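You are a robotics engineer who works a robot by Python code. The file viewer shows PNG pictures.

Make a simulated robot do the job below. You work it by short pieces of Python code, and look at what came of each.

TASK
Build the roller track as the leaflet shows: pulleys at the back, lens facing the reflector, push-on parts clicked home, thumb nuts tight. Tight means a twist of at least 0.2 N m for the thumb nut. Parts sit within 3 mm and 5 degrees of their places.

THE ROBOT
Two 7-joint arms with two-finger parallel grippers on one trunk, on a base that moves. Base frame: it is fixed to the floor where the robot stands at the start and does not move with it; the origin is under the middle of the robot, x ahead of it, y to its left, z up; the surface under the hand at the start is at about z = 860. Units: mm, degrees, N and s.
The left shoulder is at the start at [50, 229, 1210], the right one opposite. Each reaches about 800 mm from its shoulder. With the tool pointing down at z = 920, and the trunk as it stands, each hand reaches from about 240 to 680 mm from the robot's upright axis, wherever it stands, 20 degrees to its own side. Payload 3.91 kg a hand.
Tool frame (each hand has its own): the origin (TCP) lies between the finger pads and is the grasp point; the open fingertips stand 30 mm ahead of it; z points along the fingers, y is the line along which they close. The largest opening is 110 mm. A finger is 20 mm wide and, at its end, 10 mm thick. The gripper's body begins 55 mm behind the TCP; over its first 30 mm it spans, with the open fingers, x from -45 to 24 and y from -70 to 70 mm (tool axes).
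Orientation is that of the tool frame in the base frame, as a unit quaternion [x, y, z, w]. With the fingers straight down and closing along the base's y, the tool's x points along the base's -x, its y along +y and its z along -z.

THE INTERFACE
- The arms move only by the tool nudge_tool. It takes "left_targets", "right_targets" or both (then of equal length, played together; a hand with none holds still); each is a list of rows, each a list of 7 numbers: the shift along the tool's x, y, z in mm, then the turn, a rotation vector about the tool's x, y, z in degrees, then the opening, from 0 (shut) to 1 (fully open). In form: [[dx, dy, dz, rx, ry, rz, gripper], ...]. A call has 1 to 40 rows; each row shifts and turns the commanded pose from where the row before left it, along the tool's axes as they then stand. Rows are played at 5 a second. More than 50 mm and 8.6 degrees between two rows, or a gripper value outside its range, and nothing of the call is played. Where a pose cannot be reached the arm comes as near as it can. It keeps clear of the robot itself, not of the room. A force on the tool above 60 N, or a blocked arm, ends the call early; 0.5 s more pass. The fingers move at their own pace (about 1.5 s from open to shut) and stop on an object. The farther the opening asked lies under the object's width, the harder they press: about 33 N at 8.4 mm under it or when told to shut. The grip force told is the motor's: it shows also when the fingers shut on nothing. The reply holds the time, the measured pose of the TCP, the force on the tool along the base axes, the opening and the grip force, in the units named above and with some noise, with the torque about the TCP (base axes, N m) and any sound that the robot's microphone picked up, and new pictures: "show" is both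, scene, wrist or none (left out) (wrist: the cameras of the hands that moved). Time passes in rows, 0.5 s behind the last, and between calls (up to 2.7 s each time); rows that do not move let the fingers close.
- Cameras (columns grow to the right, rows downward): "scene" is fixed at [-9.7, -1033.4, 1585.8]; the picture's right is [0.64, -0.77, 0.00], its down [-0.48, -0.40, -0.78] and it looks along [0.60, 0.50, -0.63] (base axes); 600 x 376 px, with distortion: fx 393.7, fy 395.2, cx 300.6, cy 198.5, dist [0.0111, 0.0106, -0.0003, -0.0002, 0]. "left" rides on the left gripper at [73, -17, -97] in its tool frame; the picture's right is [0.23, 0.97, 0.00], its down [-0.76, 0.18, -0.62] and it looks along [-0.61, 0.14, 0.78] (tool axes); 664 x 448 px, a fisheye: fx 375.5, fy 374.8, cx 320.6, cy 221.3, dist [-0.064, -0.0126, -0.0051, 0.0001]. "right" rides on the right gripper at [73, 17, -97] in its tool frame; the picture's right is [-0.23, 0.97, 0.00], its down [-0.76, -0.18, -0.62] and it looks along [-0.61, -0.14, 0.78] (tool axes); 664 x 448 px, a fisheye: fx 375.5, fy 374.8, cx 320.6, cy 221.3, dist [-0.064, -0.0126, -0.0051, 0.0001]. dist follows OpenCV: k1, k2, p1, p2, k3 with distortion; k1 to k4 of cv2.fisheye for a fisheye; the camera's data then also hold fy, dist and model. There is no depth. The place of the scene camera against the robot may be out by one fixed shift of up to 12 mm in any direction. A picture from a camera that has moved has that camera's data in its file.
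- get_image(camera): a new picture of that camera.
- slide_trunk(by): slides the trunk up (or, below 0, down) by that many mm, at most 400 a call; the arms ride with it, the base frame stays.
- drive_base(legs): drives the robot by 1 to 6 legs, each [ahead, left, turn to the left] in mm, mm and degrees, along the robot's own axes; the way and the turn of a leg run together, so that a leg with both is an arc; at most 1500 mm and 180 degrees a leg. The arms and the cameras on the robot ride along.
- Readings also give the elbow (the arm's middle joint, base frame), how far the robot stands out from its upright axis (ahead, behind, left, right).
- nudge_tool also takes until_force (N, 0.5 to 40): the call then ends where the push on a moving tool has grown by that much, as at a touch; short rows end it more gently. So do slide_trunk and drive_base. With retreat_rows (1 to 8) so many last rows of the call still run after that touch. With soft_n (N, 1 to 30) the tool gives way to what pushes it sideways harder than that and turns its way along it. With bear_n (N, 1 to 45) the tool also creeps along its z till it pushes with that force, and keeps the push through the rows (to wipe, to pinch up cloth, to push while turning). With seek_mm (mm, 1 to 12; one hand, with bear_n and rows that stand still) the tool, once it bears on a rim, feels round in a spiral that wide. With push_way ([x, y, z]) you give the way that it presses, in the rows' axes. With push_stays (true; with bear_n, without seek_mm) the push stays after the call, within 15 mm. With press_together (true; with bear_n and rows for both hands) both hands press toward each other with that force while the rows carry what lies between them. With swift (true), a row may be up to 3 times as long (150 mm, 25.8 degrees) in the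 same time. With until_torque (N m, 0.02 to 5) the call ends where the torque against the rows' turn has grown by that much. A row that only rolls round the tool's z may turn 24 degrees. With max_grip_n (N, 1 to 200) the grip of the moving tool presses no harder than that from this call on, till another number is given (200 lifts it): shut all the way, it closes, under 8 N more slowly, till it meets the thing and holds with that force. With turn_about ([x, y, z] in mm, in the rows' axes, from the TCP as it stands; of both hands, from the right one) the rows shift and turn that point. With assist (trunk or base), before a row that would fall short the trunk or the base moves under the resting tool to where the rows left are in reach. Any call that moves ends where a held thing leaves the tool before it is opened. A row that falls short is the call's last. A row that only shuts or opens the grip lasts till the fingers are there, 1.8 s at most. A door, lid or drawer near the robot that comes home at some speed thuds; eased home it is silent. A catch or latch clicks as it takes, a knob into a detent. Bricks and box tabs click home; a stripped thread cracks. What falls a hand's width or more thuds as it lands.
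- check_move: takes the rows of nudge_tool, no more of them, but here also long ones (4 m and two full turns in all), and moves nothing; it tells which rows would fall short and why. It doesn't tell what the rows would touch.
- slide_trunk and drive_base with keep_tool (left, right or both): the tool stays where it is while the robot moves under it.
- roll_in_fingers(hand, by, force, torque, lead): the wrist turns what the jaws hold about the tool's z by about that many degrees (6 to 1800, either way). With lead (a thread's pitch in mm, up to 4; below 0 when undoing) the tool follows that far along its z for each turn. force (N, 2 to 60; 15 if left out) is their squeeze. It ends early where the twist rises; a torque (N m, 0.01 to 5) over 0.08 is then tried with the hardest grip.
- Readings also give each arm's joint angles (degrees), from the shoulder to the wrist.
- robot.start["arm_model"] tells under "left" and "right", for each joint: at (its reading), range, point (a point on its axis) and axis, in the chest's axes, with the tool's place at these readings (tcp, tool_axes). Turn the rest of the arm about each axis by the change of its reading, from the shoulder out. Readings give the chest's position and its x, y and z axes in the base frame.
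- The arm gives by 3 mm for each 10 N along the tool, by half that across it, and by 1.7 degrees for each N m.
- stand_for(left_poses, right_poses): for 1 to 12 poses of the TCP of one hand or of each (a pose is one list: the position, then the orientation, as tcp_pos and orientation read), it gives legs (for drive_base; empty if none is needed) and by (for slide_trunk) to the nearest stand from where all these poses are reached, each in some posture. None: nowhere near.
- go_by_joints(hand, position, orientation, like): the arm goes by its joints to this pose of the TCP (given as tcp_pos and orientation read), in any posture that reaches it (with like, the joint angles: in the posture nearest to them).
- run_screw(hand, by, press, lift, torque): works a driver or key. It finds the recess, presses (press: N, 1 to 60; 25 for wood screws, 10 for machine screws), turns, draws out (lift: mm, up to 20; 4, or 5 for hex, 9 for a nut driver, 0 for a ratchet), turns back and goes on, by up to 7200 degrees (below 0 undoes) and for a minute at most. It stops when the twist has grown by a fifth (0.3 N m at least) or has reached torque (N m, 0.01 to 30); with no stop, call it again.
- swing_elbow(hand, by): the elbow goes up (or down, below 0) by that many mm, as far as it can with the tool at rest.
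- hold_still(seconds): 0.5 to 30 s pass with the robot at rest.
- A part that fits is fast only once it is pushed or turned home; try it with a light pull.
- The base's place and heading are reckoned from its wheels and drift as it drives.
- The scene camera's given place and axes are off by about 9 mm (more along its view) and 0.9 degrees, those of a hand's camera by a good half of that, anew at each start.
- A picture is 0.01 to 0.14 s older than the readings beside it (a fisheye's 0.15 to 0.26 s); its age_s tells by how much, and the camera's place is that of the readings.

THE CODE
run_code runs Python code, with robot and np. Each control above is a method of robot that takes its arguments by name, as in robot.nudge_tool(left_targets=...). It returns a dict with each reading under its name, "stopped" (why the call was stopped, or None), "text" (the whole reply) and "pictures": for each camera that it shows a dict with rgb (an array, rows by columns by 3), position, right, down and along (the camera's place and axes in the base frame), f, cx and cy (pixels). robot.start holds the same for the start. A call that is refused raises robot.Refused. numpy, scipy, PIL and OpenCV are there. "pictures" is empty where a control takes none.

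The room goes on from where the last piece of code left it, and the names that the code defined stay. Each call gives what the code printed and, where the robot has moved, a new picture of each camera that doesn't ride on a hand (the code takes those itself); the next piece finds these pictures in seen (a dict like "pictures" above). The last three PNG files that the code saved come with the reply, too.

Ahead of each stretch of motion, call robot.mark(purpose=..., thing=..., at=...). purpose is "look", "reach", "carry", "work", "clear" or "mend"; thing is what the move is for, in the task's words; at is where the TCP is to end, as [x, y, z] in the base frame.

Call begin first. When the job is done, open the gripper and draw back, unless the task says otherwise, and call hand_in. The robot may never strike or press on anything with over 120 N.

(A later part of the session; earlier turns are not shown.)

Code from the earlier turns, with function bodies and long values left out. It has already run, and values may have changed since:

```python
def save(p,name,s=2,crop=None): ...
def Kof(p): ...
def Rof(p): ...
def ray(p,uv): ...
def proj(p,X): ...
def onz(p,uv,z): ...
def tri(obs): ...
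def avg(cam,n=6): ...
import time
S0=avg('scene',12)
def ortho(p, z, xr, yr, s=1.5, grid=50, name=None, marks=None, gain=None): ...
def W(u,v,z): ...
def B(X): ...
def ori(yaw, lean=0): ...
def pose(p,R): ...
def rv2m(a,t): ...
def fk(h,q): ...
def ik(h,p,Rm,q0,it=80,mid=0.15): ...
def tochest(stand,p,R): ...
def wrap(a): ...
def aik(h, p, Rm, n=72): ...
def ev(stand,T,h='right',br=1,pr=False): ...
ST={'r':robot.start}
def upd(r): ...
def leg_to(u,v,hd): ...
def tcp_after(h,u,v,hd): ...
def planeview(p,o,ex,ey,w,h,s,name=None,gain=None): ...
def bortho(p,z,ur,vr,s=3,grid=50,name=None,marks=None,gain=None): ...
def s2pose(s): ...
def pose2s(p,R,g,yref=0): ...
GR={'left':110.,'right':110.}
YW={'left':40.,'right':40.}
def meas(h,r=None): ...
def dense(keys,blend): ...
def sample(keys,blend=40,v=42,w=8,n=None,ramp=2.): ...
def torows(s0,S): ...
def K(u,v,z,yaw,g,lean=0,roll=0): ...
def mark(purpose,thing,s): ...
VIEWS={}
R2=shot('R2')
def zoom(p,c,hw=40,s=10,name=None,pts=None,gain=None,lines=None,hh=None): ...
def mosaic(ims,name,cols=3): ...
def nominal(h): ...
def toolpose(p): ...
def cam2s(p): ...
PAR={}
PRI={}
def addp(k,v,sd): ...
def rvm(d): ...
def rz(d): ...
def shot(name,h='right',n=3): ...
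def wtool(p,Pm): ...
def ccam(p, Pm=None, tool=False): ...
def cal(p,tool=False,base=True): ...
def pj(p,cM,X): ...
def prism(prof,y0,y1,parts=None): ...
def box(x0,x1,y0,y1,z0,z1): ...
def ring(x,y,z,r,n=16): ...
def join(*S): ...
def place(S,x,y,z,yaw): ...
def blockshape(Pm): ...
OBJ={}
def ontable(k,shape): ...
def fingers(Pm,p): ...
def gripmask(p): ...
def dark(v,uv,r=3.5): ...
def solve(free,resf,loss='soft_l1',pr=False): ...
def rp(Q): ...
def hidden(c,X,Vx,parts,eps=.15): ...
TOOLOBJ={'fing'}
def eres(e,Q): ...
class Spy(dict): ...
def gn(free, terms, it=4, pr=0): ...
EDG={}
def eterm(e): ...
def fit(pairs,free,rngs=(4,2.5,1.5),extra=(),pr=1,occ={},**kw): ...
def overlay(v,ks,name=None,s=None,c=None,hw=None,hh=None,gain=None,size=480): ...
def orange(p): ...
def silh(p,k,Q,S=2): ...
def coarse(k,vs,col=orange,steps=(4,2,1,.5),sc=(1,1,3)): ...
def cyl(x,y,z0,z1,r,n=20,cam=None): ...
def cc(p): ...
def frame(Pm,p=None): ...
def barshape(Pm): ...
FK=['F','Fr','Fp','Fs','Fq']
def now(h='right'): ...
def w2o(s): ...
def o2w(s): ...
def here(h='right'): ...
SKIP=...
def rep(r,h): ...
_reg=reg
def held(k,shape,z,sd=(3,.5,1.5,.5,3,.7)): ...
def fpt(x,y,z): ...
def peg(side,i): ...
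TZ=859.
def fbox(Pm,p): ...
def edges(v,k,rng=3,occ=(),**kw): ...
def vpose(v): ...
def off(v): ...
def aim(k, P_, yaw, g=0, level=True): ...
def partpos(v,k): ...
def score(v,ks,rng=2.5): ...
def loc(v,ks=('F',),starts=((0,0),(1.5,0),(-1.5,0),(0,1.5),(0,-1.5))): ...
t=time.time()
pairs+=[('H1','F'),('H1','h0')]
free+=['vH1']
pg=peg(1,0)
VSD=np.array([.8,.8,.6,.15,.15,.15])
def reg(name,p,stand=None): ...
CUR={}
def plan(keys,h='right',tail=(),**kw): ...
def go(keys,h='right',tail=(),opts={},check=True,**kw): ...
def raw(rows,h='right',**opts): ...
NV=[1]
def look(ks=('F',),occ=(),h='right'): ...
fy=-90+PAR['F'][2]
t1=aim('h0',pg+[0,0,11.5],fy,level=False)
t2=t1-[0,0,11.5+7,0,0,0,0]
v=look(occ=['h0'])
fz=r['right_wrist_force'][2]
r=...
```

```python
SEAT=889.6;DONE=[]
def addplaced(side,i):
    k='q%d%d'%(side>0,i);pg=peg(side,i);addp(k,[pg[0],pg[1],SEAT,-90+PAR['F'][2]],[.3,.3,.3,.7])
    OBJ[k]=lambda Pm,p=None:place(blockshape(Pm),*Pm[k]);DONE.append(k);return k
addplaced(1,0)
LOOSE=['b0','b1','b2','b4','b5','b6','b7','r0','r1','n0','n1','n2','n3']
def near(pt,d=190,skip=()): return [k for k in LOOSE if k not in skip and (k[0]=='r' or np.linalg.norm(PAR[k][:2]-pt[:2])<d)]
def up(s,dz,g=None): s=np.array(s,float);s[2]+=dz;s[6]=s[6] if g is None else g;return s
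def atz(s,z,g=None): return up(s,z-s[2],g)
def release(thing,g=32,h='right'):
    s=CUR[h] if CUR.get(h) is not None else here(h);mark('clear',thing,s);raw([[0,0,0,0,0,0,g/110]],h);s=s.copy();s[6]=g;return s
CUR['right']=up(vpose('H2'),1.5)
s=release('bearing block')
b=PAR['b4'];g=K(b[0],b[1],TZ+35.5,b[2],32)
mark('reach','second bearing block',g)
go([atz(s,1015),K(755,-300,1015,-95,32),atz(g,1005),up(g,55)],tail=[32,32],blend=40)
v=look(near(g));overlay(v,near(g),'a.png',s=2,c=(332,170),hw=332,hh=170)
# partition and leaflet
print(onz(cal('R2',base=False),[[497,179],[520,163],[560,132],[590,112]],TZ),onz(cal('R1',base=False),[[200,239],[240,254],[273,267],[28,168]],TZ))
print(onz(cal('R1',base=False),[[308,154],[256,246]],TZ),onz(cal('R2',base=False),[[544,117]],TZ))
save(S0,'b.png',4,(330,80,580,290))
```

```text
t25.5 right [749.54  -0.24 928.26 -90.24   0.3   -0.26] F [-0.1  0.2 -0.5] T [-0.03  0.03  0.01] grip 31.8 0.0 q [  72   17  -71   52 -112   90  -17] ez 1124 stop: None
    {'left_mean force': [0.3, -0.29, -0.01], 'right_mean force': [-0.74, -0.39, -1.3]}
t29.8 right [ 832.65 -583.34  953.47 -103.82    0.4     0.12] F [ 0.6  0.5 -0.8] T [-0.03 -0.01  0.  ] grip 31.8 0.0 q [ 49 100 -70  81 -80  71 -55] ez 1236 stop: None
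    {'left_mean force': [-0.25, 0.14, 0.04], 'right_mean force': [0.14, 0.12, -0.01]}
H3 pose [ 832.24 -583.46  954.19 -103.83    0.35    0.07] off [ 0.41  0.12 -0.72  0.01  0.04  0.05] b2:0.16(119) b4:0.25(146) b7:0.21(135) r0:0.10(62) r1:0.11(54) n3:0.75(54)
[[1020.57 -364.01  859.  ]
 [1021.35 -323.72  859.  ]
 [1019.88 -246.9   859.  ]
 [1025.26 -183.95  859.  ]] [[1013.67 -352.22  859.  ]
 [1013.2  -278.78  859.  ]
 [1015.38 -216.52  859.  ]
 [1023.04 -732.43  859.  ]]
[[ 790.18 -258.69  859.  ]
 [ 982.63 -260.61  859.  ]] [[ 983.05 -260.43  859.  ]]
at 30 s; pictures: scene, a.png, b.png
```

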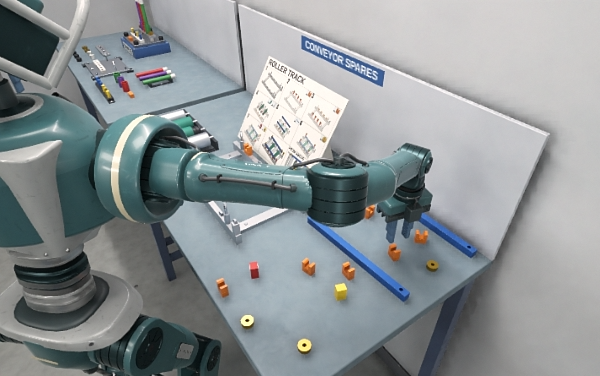

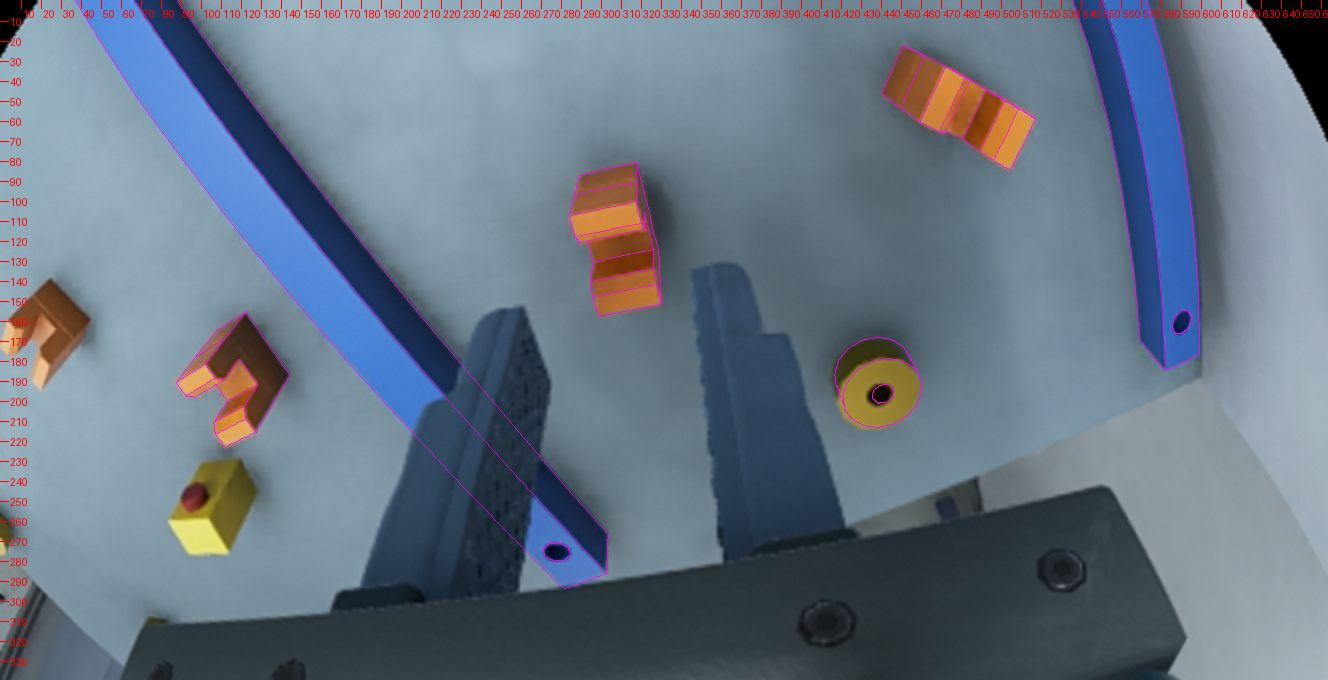

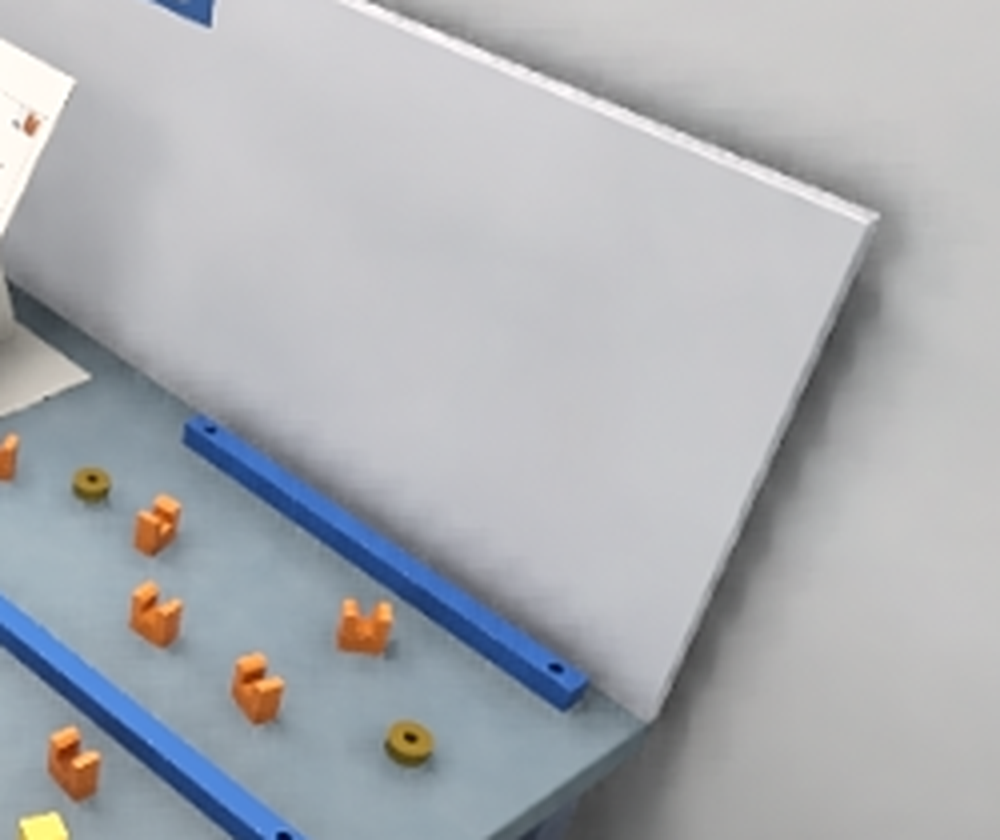

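```python
def refit(v,k,tol=2.5):
    old=PAR[k].copy();fit([(v,k)],[k],(3,1.5),pr=0);e=EDG[v,k];m=np.median(np.abs(eres(e,PAR)))
    print(' ',k,PAR[k],'d',PAR[k]-old,'res %.2f(%d)'%(m,len(e['i'])))
    assert np.linalg.norm((PAR[k]-old)[:2])<tol and m<.6 and len(e['i'])>25,'part not where expected'
def grab_block(k,yaw,lean=0,thing='bearing block'):
    b=PAR[k];yaw=yaw+(b[2]-yaw+90)%180-90;hk='h'+k;held(hk,blockshape,35.5)
    if lean:
        c=5.5+10*abs(np.sin(np.radians(lean)));Rp=rvm([0,lean,0]);PAR[hk]=np.r_[np.array([0,0,30])+Rp@[0,0,c],0,lean,0]
    g=aim(hk,np.r_[b[:2],TZ],yaw,32);mark('reach',thing,g)
    go([up(g,25),g],v=25,tail=[32]);v=look(near(g));refit(v,k)
    t,Rt=wtool(VIEWS[v],PAR);x=Rt.T@(np.r_[PAR[k][:2],TZ]-t);print('  in tool',x);assert abs(x[1])<3 and np.linalg.norm(x-PAR[hk][:3])<5
    PAR[hk][[0,2]]=x[[0,2]];PRI[hk]=(PAR[hk].copy(),np.array([1,.3,.7,.4,2,.5]))
    r=raw([[0]*7]);assert 13<r['right_grip_width']<17.5
    LOOSE.remove(k);return hk
def carry_block(hk,side,i,via=()):
    pg=peg(side,i);pg[2]=SEAT;t1=aim(hk,pg+[0,0,16],-90+PAR['F'][2]);s=CUR['right'];zc=1018
    mark('carry','bearing block to %s rail, peg %d'%('back' if side>0 else 'front',i+1),t1)
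    go([atz(s,zc-40)]+list(via)+[atz(t1,zc),up(t1,25),t1],tail=[0,0],blend=35)
    v=look(['F']+DONE,[hk]+DONE);print('  offset',partpos(v,hk)-pg);overlay(v,[hk,'F']+DONE,'a.png',s=2,c=(332,160),hw=332,hh=160);return v
refit(v,'b4')
hk=grab_block('b4',-104)
v=carry_block(hk,1,1,[K(765,-380,1018,-95,0)])
```

```text
b4 [ 830.7  -584.39 -104.69] d [ 0.1  -0.03 -0.14] res 0.21(145)
t31.3 right [ 832.69 -583.85  892.95 -104.66    0.27   -0.33] F [1.2 0.6 0.2] T [-0.01  0.03  0.  ] grip 31.8 0.0 q [ 45  95 -75  77 -78  63 -56] ez 1219 stop: None
H4 pose [ 831.39 -584.22  893.72 -104.66    0.18   -0.39] off [ 1.3   0.38 -0.77  0.    0.09  0.06] b2:0.16(137) b4:0.28(193) b7:0.20(162) r0:0.08(37) r1:0.16(32) n3:0.79(28)
  b4 [ 830.72 -584.4  -104.52] d [ 0.03 -0.01  0.17] res 0.27(194)
  in tool [-0.23 -0.36 34.72]
t32.1 right [ 831.36 -584.36  893.2  -105.07    0.16   -0.34] F [ 0.6  0.2 -0.7] T [-0.03 -0.02 -0.02] grip 15.7 33.3 q [ 45  95 -75  76 -78  63 -56] ez 1219 stop: None
    {'left_mean force': [-0.01, -0.03, -0.2], 'right_mean force': [-0.01, 0.02, -0.03]}
t36.2 right [753.33 -75.27 942.15 -90.45  -0.08   0.16] F [-0.6 -0.4  0.7] T [-0.01 -0.02  0.  ] grip 0.0 22.8 q [  68   32  -68   73 -111   94  -12] ez 1114 stop: None
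    {'left_mean force': [-0.23, 0.24, 0.05], 'right_mean force': [0.23, 0.2, 0.45]}
 held hb4 [-0.14 -0.05 34.97  0.22 -1.14 -0.01] res 0.79(23)
H5 pose [752.65 -74.43 941.94 -90.65  -0.05   0.13] off [ 0.68 -0.84  0.21  0.21 -0.03  0.03] F:0.15(116) q10:0.17(53)
  offset [ 2.51  0.61 17.37]
at 36 s; pictures: scene, a.png
```

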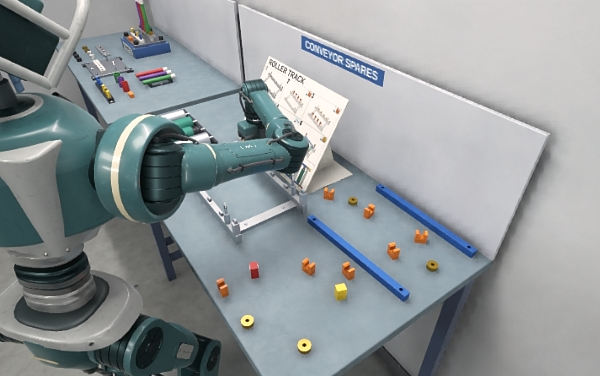

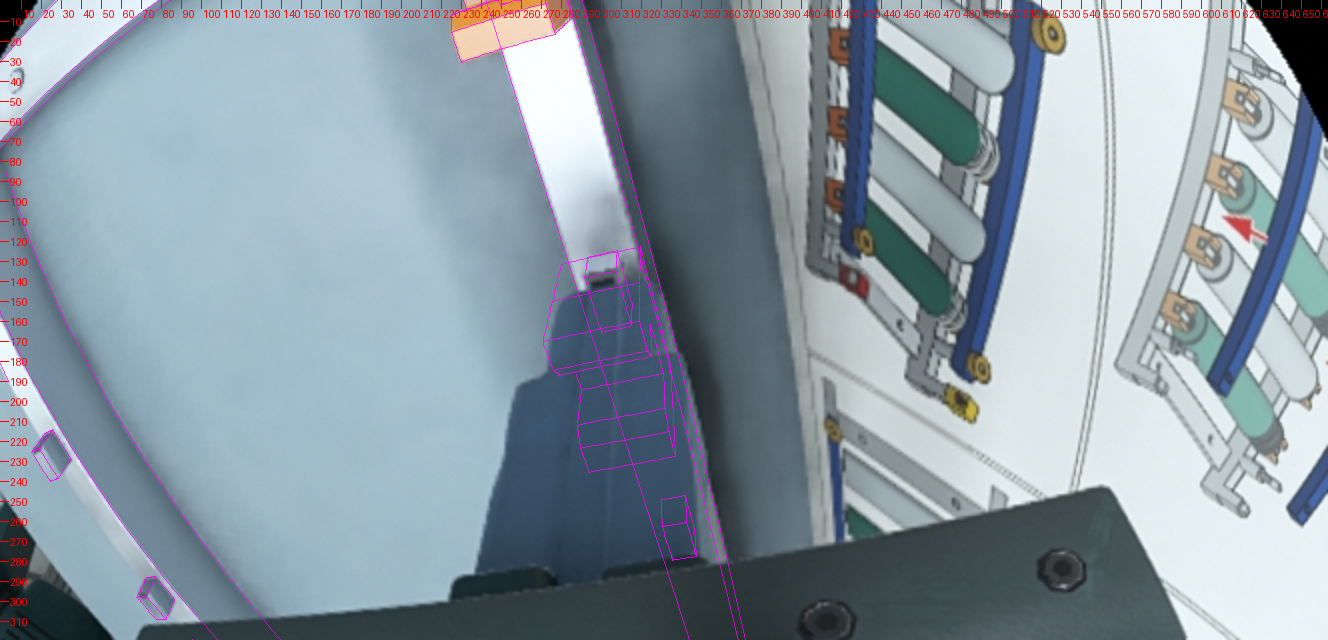

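```python
def raw(rows,h='right',**opts):
    r=upd(robot.nudge_tool(**{h+'_targets':[[float(a) for a in x] for x in rows]},**opts));GR[h]=rows[-1][6]*110;rep(r,h)
    if 'bear_n' in opts or np.abs(np.array(rows)[:,:6]).max()>0: CUR[h]=None
    elif CUR.get(h) is not None: CUR[h]=CUR[h].copy();CUR[h][6]=GR[h]
    return r
_go=go
def go(keys,h='right',tail=(),**kw):
    if GR[h]<1 and ST['r'][h+'_grip_width']>3: assert all(k[6]==0 for k in keys) and all(g==0 for g in tail),'would open while holding'
    return _go(keys,h,tail,**kw)
def scene(n=4):
    NV[0]+=1;p=avg('scene',n);p['h']='scene';reg('S%d'%NV[0],p);return p['name']
v=scene();save(VIEWS[v],'a.png',5,(200,170,500,370));overlay(v,['b4','b7','n3','r0','r1'],'b.png',s=10,c=(395,245),hw=60,hh=45);
```

```text
at 36 s; pictures: a.png, b.png
```

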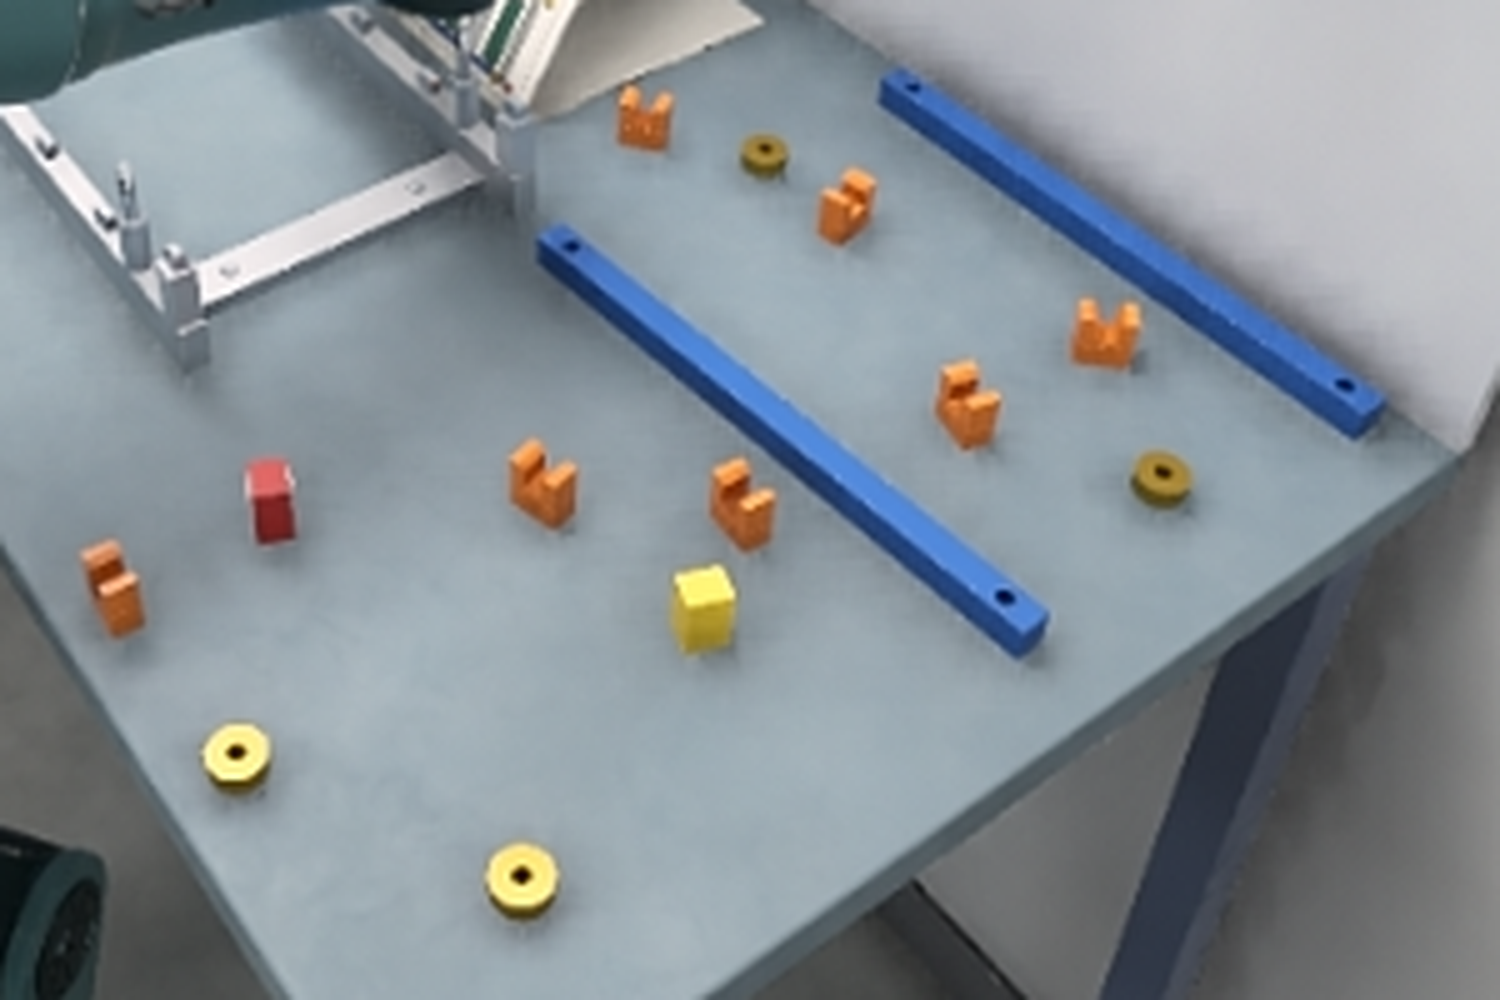

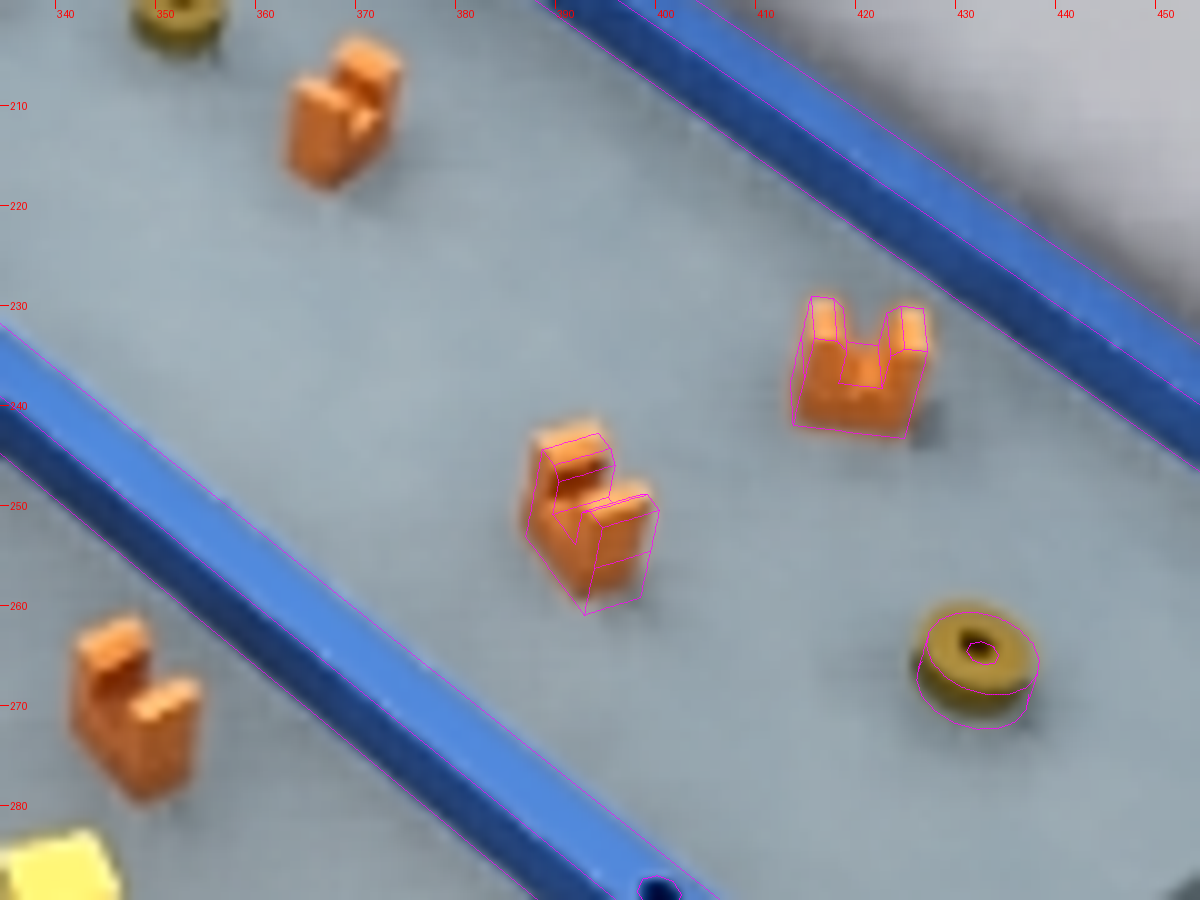

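```python
addp('b4b',PAR['b4']+[0,4,0],[20,20,30]);ontable('b4b',blockshape);fit([(v,'b4b')],['b4b'],(2,1.5));LOOSE.append('b4b')
def hover_block(k,yaw,s,via=(),lean=0,thing='next bearing block',purpose='reach',tol=2.5):
    b=PAR[k];yaw=yaw+(b[2]-yaw+90)%180-90;g=K(b[0],b[1],TZ+35.5,yaw,32,lean)
    g[:2]-=36*np.sin(np.radians(lean))*np.array([np.cos(np.radians(yaw)),np.sin(np.radians(yaw))])
    mark(purpose,thing,g)
    go([atz(s,1012,32)]+list(via)+[atz(g,1005),up(g,55)],tail=[32,32],blend=40)
    v=look(near(g,skip=[k]));overlay(v,near(g),'b.png',s=1,c=(332,170),hw=332,hh=170);refit(v,k,tol)
hover_block('b4b',-104,CUR['right'],[K(755,-300,1015,-95,32)],thing='second bearing block',purpose='mend')
hk=grab_block('b4b',-104)
v=carry_block(hk,1,1,[K(765,-380,1018,-95,0)])
```

```text
b4b [ 832.13 -580.37 -105.98] +- [0.89 0.68 3.59]
  med res S6/b4b:0.15(21)
t40.5 right [ 833.38 -580.62  948.06 -105.8    -0.1     0.05] F [ 0.  -0.8  0.6] T [-0.01 -0.03 -0.02] grip 32.4 0.0 q [ 48  99 -70  80 -80  70 -54] ez 1234 stop: None
    {'left_mean force': [-0.12, 0.22, 0.01], 'right_mean force': [0.01, 0.2, -0.24]}
H7 pose [ 833.37 -581.11  947.64 -105.83   -0.08   -0.06] off [ 0.01  0.49  0.42  0.03 -0.02  0.11] b2:0.16(120) b7:0.19(154) r0:0.12(56) r1:0.10(54) n3:0.74(53)
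  b4b [ 832.18 -580.56 -105.42] d [ 0.04 -0.19  0.56] res 0.22(146)
t42.0 right [ 831.58 -581.29  895.44 -105.78   -0.21   -0.03] F [-0.4  0.9  0.2] T [-0.06  0.02 -0.02] grip 32.4 0.0 q [ 44  96 -74  77 -78  62 -54] ez 1221 stop: None
H8 pose [ 831.41 -580.81  895.62 -105.84   -0.19   -0.09] off [ 0.17 -0.48 -0.18  0.06 -0.02  0.06] b2:0.14(137) b7:0.21(195) r0:0.11(40) r1:0.18(34) n3:0.86(30) b4b:0.28(195)
  b4b [ 832.17 -580.56 -105.54] d [-0.01 -0.   -0.12] res 0.28(195)
  in tool [ 0.33  0.72 36.62]
t42.8 right [ 831.6  -581.41  895.36 -105.78   -0.19   -0.03] F [-0.2  0.5 -0.2] T [0.   0.   0.02] grip 15.8 33.4 q [ 44  96 -74  77 -78  62 -54] ez 1221 stop: None
    {'left_mean force': [0.14, 0.03, 0.23], 'right_mean force': [0.0, 0.0, 0.16]}
t46.9 right [748.31 -75.41 938.62 -90.24   0.15   0.27] F [ 0.2  0.7 -0.3] T [0.02 0.01 0.01] grip 15.8 33.1 q [  68   32  -68   74 -111   94  -12] ez 1113 stop: None
    {'left_mean force': [-0.64, 0.24, -0.15], 'right_mean force': [-0.11, -0.15, -0.4]}
 held hb4b [ 0.48  0.1  36.02 -0.16 -0.27  0.23] res 0.34(146)
H9 pose [748.51 -74.54 938.08 -90.33   0.27   0.35] off [-0.2  -0.87  0.54  0.09 -0.11 -0.08] F:0.18(111) q10:0.15(41)
  offset [-1.32  0.91 12.46]
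at 47 s; pictures: scene, b.png, a.png
```

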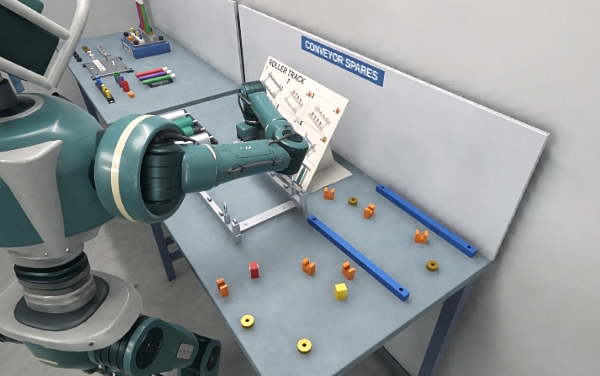

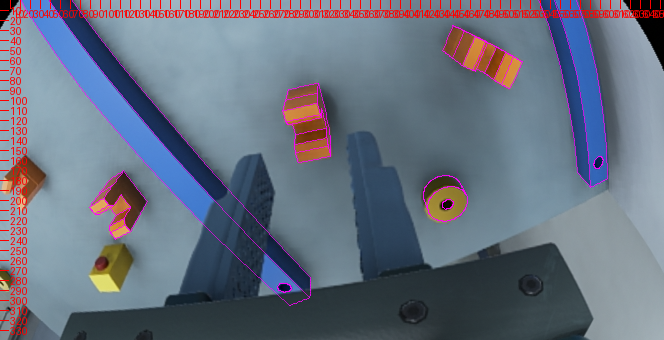

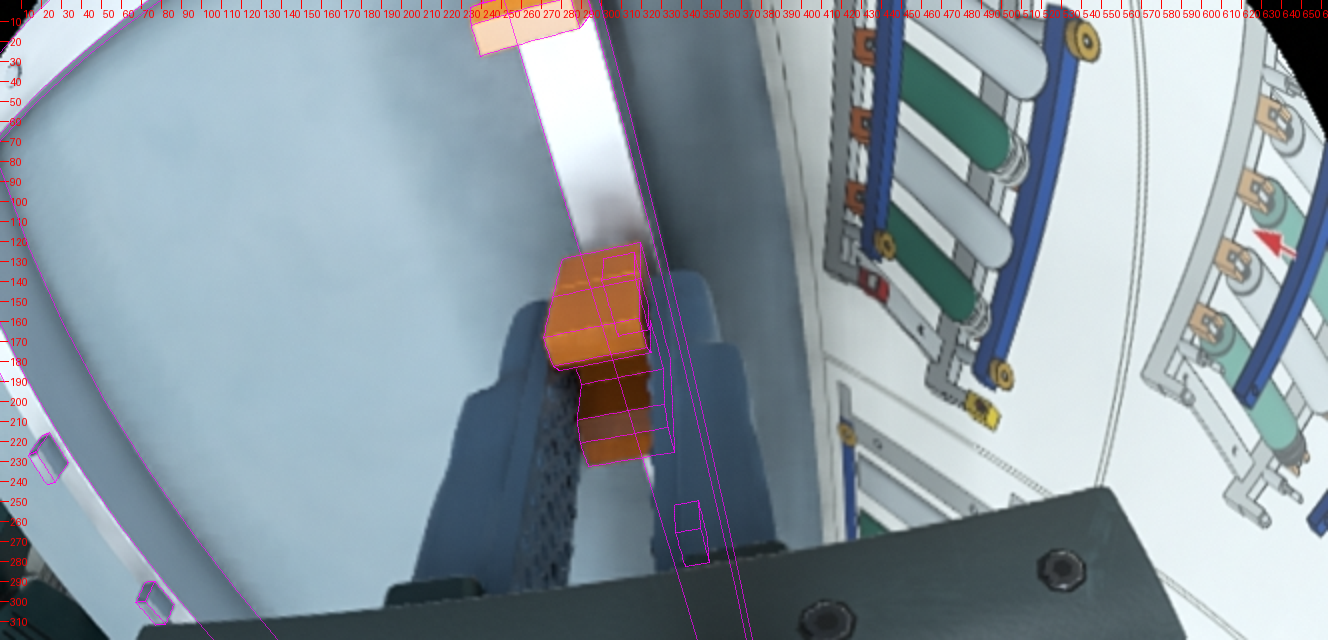

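```python
def press(hk,pg,yaw,thing,ks,occ,depth=8.5):
    s=CUR['right'];ts=aim(hk,pg,yaw);t1=up(ts,min(s[2]-ts[2]-.5,12))
    mark('work','push %s home'%thing,ts)
    r=go([t1,up(ts,-depth)],v=3.2,blend=1.5,ramp=1,opts=dict(until_force=32));heard=r.get('heard');fz=r['right_wrist_force'][2]
    v=look(ks,[hk]+occ);d=partpos(v,hk)-pg;print('  seat offset',d,'heard',heard)
    assert heard and 'snap' in heard and abs(d[2])<1.5 and not r['stopped'],'not home'
    over=vpose(v)[2]-(ts[2]-depth);dz=over*(1+3.5/fz)
    mark('work','light pull on the '+thing,ts)
    r=raw([list(s2pose(vpose(v))[1].inv().apply([0,0,dz/3]))+[0,0,0,0]]*3+[[0]*7]*2)
    v2=look(ks,[hk]+occ);d2=partpos(v2,hk)-pg;print('  after pull',d2,r['right_mean force'])
    assert d2[2]-d[2]<.9 and r['right_mean force'][2]<-1.2,'pull unclear'
    CUR['right']=up(vpose(v),dz-over);return v2
def press_block(hk,side,i):
    pg=peg(side,i);pg[2]=SEAT;press(hk,pg,-90+PAR['F'][2],'bearing block',['F']+DONE,DONE);addplaced(side,i)
def carry_block(hk,side,i,via=()):
    pg=peg(side,i);pg[2]=SEAT;t1=aim(hk,pg+[0,0,17.5],-90+PAR['F'][2]);s=CUR['right'];zc=1018
    mark('carry','bearing block to %s rail, peg %d'%('back' if side>0 else 'front',i+1),t1)
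    r=go([atz(s,zc-40,0)]+list(via)+[atz(t1,zc),up(t1,25),t1],tail=[0,0],blend=35);assert r['right_grip_width']>13
    v=look(['F']+DONE,[hk]+DONE);d=partpos(v,hk)-pg;print('  offset',d);overlay(v,[hk,'F']+DONE,'a.png',s=1,c=(332,160),hw=332,hh=160)
    assert np.linalg.norm(d[:2])<5 and np.median(np.abs(eres(EDG[v,'F'],PAR)))<.45;return v
SKIP|={'left_mean force'}
press_block(hk,1,1)
```

```text
t48.7 right [749.8  -76.27 925.25 -90.21  -0.24   0.16] F [-1.2  0.4 13. ] T [-0.13 -0.   -0.03] grip 15.8 33.1 q [  66   32  -68   73 -112   92  -13] ez 1110 stop: None
    {'heard': 'snap'}
 held hb4b [ 0.47  0.08 36.05 -0.12 -0.26  0.22] res 0.35(148)
H10 pose [750.18 -75.66 925.45 -90.31  -0.17   0.16] off [-0.38 -0.61 -0.2   0.1  -0.08 -0.01] F:0.18(94) q10:0.22(55)
  seat offset [ 0.21  0.06 -0.2 ] heard snap
t49.8 right [750.17 -76.64 926.27 -90.2   -0.11  -0.02] F [-0.7  0.3 -7.4] T [ 0.15 -0.15  0.01] grip 15.8 33.1 q [  67   32  -68   73 -111   93  -13] ez 1108 stop: None
    {'right_mean force': [0.35, 1.81, -5.64]}
 held hb4b [ 0.43  0.07 36.1  -0.16 -0.27  0.27] res 0.35(143)
H11 pose [750.25 -75.61 925.73 -90.32  -0.08   0.1 ] off [-0.08 -1.03  0.53  0.12 -0.03 -0.12] F:0.19(92) q10:0.23(56)
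  after pull [0.23 0.01 0.04] [0.35, 1.81, -5.64]
at 50 s; pictures: scene
```

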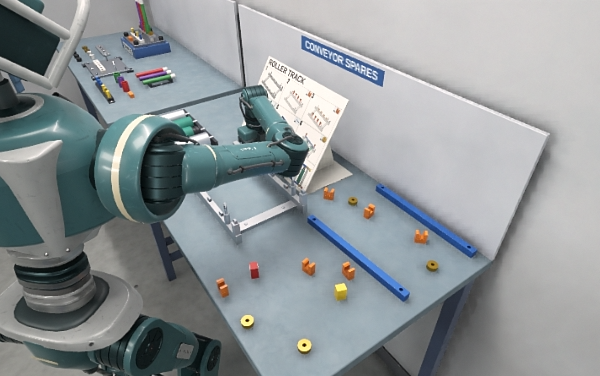

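```python
s=release('bearing block')
hover_block('b7',-45,s,[K(760,-330,1015,-80,32)],thing='third bearing block')
hk=grab_block('b7',-45)
v=carry_block(hk,1,2,[K(770,-380,1018,-82,0)])
```

```text
t51.0 right [750.29 -76.58 926.44 -90.21  -0.13   0.  ] F [-0.8  0.1 -0.2] T [ 0.02 -0.03  0.01] grip 31.7 0.1 q [  67   32  -68   73 -111   93  -13] ez 1111 stop: None
    {'right_mean force': [-0.62, -0.36, -0.53]}
t55.3 right [ 924.93 -585.8   947.51  -45.42   -0.2    -0.51] F [0.1 0.1 0.2] T [ 0.    0.03 -0.01] grip 31.7 0.1 q [  55   77  -56   43  -95   85 -130] ez 1168 stop: None
    {'right_mean force': [0.29, 0.14, -0.23]}
H12 pose [ 925.31 -585.66  947.65  -45.4    -0.31   -0.67] off [-0.37 -0.14 -0.15 -0.03  0.12  0.15] r0:0.16(49) r1:0.11(50) n3:0.84(54)
  b7 [ 926.37 -584.9   -45.58] d [ 0.23  0.53 -0.2 ] res 0.27(145)
t56.7 right [ 926.77 -586.25  894.48  -45.45   -0.07    0.43] F [-0.2 -0.4  0.3] T [ 0.03 -0.02 -0.05] grip 31.7 0.0 q [  50   72  -56   37  -92   78 -133] ez 1145 stop: None
H13 pose [ 927.16 -585.6   894.95  -45.33   -0.17    0.58] off [-0.39 -0.64 -0.47 -0.12  0.1  -0.14] b7:0.31(179) r0:0.07(4) r1:0.09(38) n3:0.56(63)
  b7 [ 926.42 -584.9   -45.21] d [0.04 0.01 0.38] res 0.24(180)
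  in tool [ 0.91 -0.39 35.95]
t57.5 right [ 926.94 -586.1   894.49  -45.45   -0.07    0.43] F [-0.3 -0.1 -0.4] T [-0.02 -0.01  0.  ] grip 15.7 33.2 q [  50   72  -56   37  -92   78 -133] ez 1148 stop: None
    {'right_mean force': [0.05, -0.03, 0.12]}
t61.4 right [ 750.63 -150.07  939.8   -90.48    0.11    0.12] F [-0.2  0.7  0.2] T [ 0.02  0.01 -0.01] grip 15.6 32.8 q [  62   45  -63   88 -110   96  -12] ez 1109 stop: None
    {'right_mean force': [0.26, -0.08, -0.39]}
 held hb7 [ 1.23 -0.15 35.8   0.08  0.33 -0.1 ] res 0.30(130)
H14 pose [ 750.76 -149.36  940.3   -90.59    0.17    0.15] off [-0.12 -0.71 -0.5   0.11 -0.06 -0.03] F:0.20(104) q11:0.16(49)
  offset [ 1.07  1.91 14.9 ]
at 61 s; pictures: scene, b.png, a.png
```

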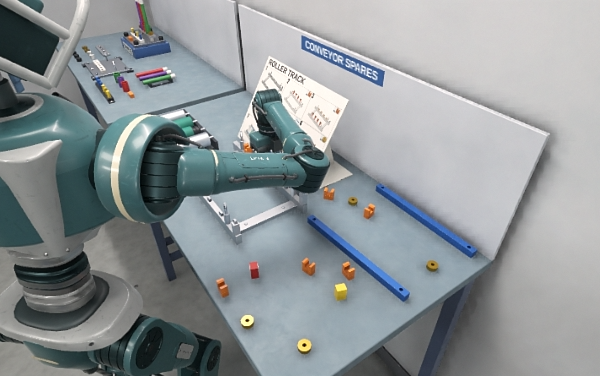

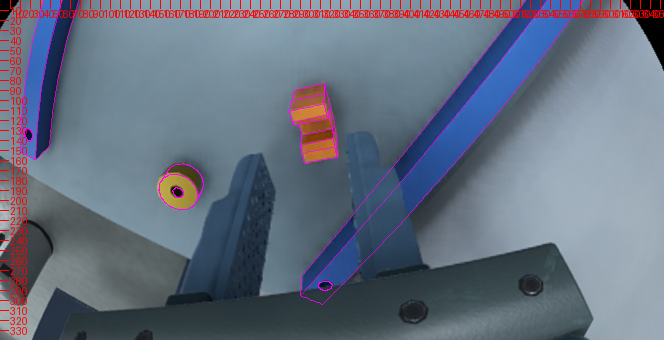

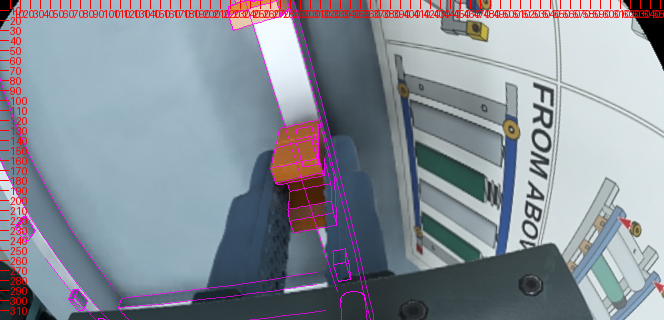

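```python
press_block(hk,1,2)
s=release('bearing block')
hover_block('b6',10,s,[K(775,-330,1015,-50,32)],thing='fourth bearing block')
hk=grab_block('b6',10)
v=carry_block(hk,1,3,[K(810,-360,1020,-35,0)])
```

```text
t63.4 right [ 749.57 -152.18  925.08  -90.54    0.28   -0.07] F [-3.7 -4.6 12.7] T [0.1  0.01 0.03] grip 15.6 32.8 q [  60   45  -63   87 -111   94  -12] ez 1101 stop: None
    {'heard': 'snap'}
 held hb7 [ 1.22 -0.05 35.61  0.04 -0.05 -0.29] res 0.33(132)
H15 pose [ 749.72 -151.26  925.08  -90.61    0.25    0.05] off [-0.15 -0.91  0.    0.07  0.03 -0.12] F:0.19(68) q11:0.18(51)
  seat offset [ 0.07 -0.06 -0.14] heard snap
t64.5 right [ 749.97 -152.66  924.82  -90.53    0.36   -0.2 ] F [-2.6 -1.6 -8.7] T [ 0.18 -0.1  -0.04] grip 15.6 32.3 q [  60   45  -63   88 -110   94  -12] ez 1101 stop: None
    {'right_mean force': [-2.06, -0.87, -7.84]}
 held hb7 [ 1.24 -0.05 35.53  0.01 -0.07 -0.23] res 0.31(135)
H16 pose [ 749.77 -151.21  924.96  -90.6     0.33   -0.1 ] off [ 0.2  -1.45 -0.14  0.08  0.04 -0.1 ] F:0.27(69) q11:0.17(52)
  after pull [ 0.04 -0.03 -0.18] [-2.06, -0.87, -7.84]
t66.0 right [ 750.67 -151.75  924.5   -90.53    0.21   -0.11] F [-0.7 -0.9 -0.4] T [ 0.04  0.01 -0.03] grip 31.8 0.1 q [  60   45  -63   88 -111   94  -12] ez 1101 stop: None
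    {'right_mean force': [-0.76, -0.38, -0.21]}
t70.0 right [ 888.44 -435.44  949.58   11.08   -0.23   -0.23] F [ 0.5 -0.3 -0.4] T [0.02 0.03 0.01] grip 31.8 0.1 q [  56   75  -58   71  -97   86 -157] ez 1166 stop: None
    {'right_mean force': [-0.12, 0.05, -0.17]}
H17 pose [ 888.33 -436.4   949.91   10.93   -0.29   -0.21] off [ 0.11  0.95 -0.34  0.15  0.05 -0.03] b5:0.15(145) r1:0.28(80) n2:0.66(61)
  b6 [ 886.59 -435.55   10.56] d [ 0.27 -0.34 -0.26] res 0.22(147)
t71.3 right [ 886.33 -432.51  895.11   10.92    0.02    0.06] F [ 0.7 -0.6  0.1] T [0.05 0.01 0.04] grip 31.8 0.1 q [  50   73  -60   69  -97   78 -157] ez 1148 stop: None
H18 pose [ 886.53 -435.1   898.54   10.88    0.04    0.07] off [-0.2   2.59 -3.43  0.04 -0.02 -0.01] b5:0.25(176) b6:0.29(183) r1:0.23(31) n2:0.83(72)
  b6 [ 886.56 -435.55   10.74] d [-0.04  0.01  0.17] res 0.27(180)
  in tool [ 0.09 -0.5  39.54]
t72.1 right [ 886.77 -432.87  895.23   10.94    0.04    0.07] F [ 1.1 -0.6  0.8] T [0.03 0.02 0.02] grip 15.6 32.8 q [  50   73  -60   69  -97   78 -157] ez 1148 stop: None
    {'right_mean force': [-0.03, -0.21, -0.11]}
t76.4 right [ 750.77 -224.29  944.58  -90.62   -0.06    0.12] F [-0.5 -0.1 -0.2] T [ 0.    0.   -0.01] grip 15.6 33.0 q [  57   59  -60   99 -106   93  -13] ez 1125 stop: None
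    {'right_mean force': [0.0, -0.08, 0.24]}
 held hb6 [-0.89 -0.22 38.25 -0.11 -1.14  0.29] res 0.48(94)
H19 pose [ 749.23 -222.95  944.96  -90.73   -0.2     0.07] off [ 1.54 -1.35 -0.38  0.1   0.14  0.04] F:0.27(223) q12:0.18(57)
  offset [-0.07  1.44 17.11]
at 76 s; pictures: scene, b.png, a.png
```

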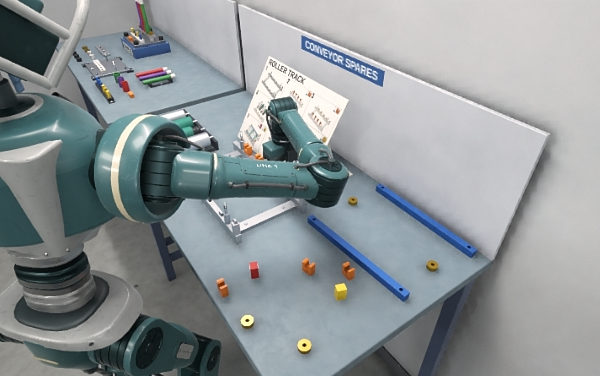

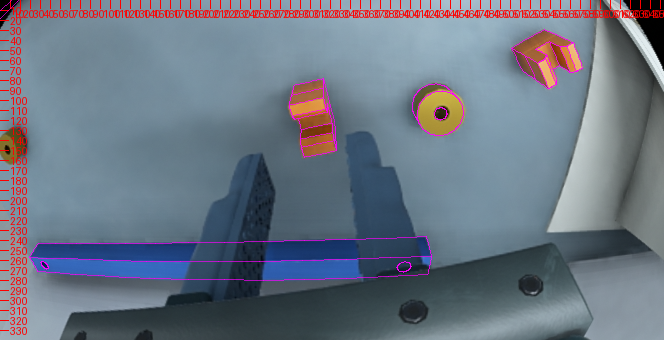

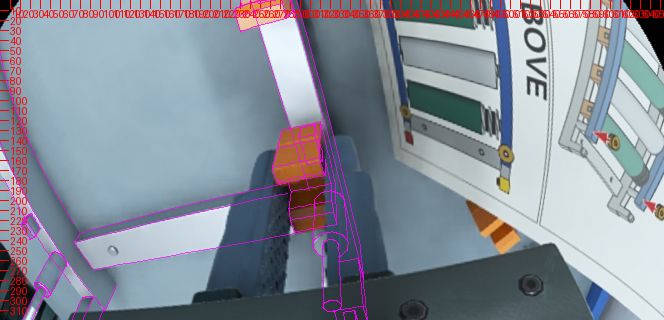

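```python
held(hk,blockshape,36,(1.5,.3,1,.4,2,.5));fit([(v,hk)],[hk],(5,2.5,1.5))
overlay(v,[hk,'F'],'a.png',s=4,c=(300,170),hw=90,hh=90)
def grab_block(k,yaw,lean=0,thing='bearing block'):
    b=PAR[k];yaw=yaw+(b[2]-yaw+90)%180-90;hk='h'+k;held(hk,blockshape,35.5)
    if lean:
        c=5.5+10*abs(np.sin(np.radians(lean)));Rp=rvm([0,lean,0]);PAR[hk]=np.r_[np.array([0,0,30])+Rp@[0,0,c],0,lean,0]
    g=aim(hk,np.r_[b[:2],TZ],yaw,32);mark('reach',thing,g);print(g)
    go([up(g,25),g],v=25,tail=[32,32]);v=look(near(g));refit(v,k)
    t,Rt=wtool(VIEWS[v],PAR);x=Rt.T@(np.r_[PAR[k][:2],TZ]-t);print('  in tool',x);assert abs(x[1])<3 and np.linalg.norm(x-PAR[hk][:3])<5
    PAR[hk][[0,2]]=x[[0,2]];PRI[hk]=(PAR[hk].copy(),np.array([1,.3,.7,.4,2,.5]))
    r=raw([[0]*7]);assert 13<r['right_grip_width']<17.5
    LOOSE.remove(k);return hk
def press(hk,pg,yaw,thing,ks,occ,depth=8.5):
    s=CUR['right'];ts=aim(hk,pg,yaw);t1=up(ts,min(s[2]-ts[2]-.5,12.5))
    mark('work','push %s home'%thing,ts)
    r=go([t1,up(ts,-depth)],v=3.2,blend=1.5,ramp=1,opts=dict(until_force=32));heard=r.get('heard');fz=r['right_wrist_force'][2]
    v=look(ks,[hk]+occ);d=partpos(v,hk)-pg;print('  seat offset',d,'heard',heard)
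    assert heard and 'snap' in heard and abs(d[2])<1.5 and not r['stopped'],'not home'
    over=vpose(v)[2]-(ts[2]-depth);dz=over*(1+2/fz)
    mark('work','light pull on the '+thing,ts)
    r=raw([list(s2pose(vpose(v))[1].inv().apply([0,0,dz/3]))+[0,0,0,0]]*3+[[0]*7]*2)
    v2=look(ks,[hk]+occ);d2=partpos(v2,hk)-pg;print('  after pull',d2,r['right_mean force'])
    CUR['right']=up(vpose(v),.3)
    assert d2[2]-d[2]<.9 and r['right_mean force'][2]<-1.2,'pull unclear'
    return v2
# leaflet's right edge
for vv,uvs in (('R2',[[490,0],[570,95],[632,185]]),('R1',[[307,157],[283,235],[266,295]])):
    q=cal(vv,base=False);d=ray(q,uvs);n=np.linalg.svd(d)[2][2];print(vv,n,n@q['position'])
    if vv=='R2': n1,c1=n,n@q['position']
for z in (860,950,1000,1100): print(z,np.linalg.solve([n1,n,[0,0,1]],[c1,n@q['position'],z]))
save(R2,'b.png',4,(460,0,664,220))
```

```text
hb6 [-0.   -0.   36.39 -0.06  0.33  0.03] +- [0.18 0.13 0.3  0.23 0.21 0.29]
  med res H19/hb6:0.26(116)
R2 [-0.25  0.94  0.23] -241.1784672230162
R1 [-0.19  0.98  0.11] -306.7588391058349
860 [ 695.29 -277.51  860.  ]
950 [ 852.89 -257.11  950.  ]
1000 [ 940.44 -245.77 1000.  ]
1100 [1115.55 -223.11 1100.  ]
at 76 s; pictures: a.png, b.png
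```

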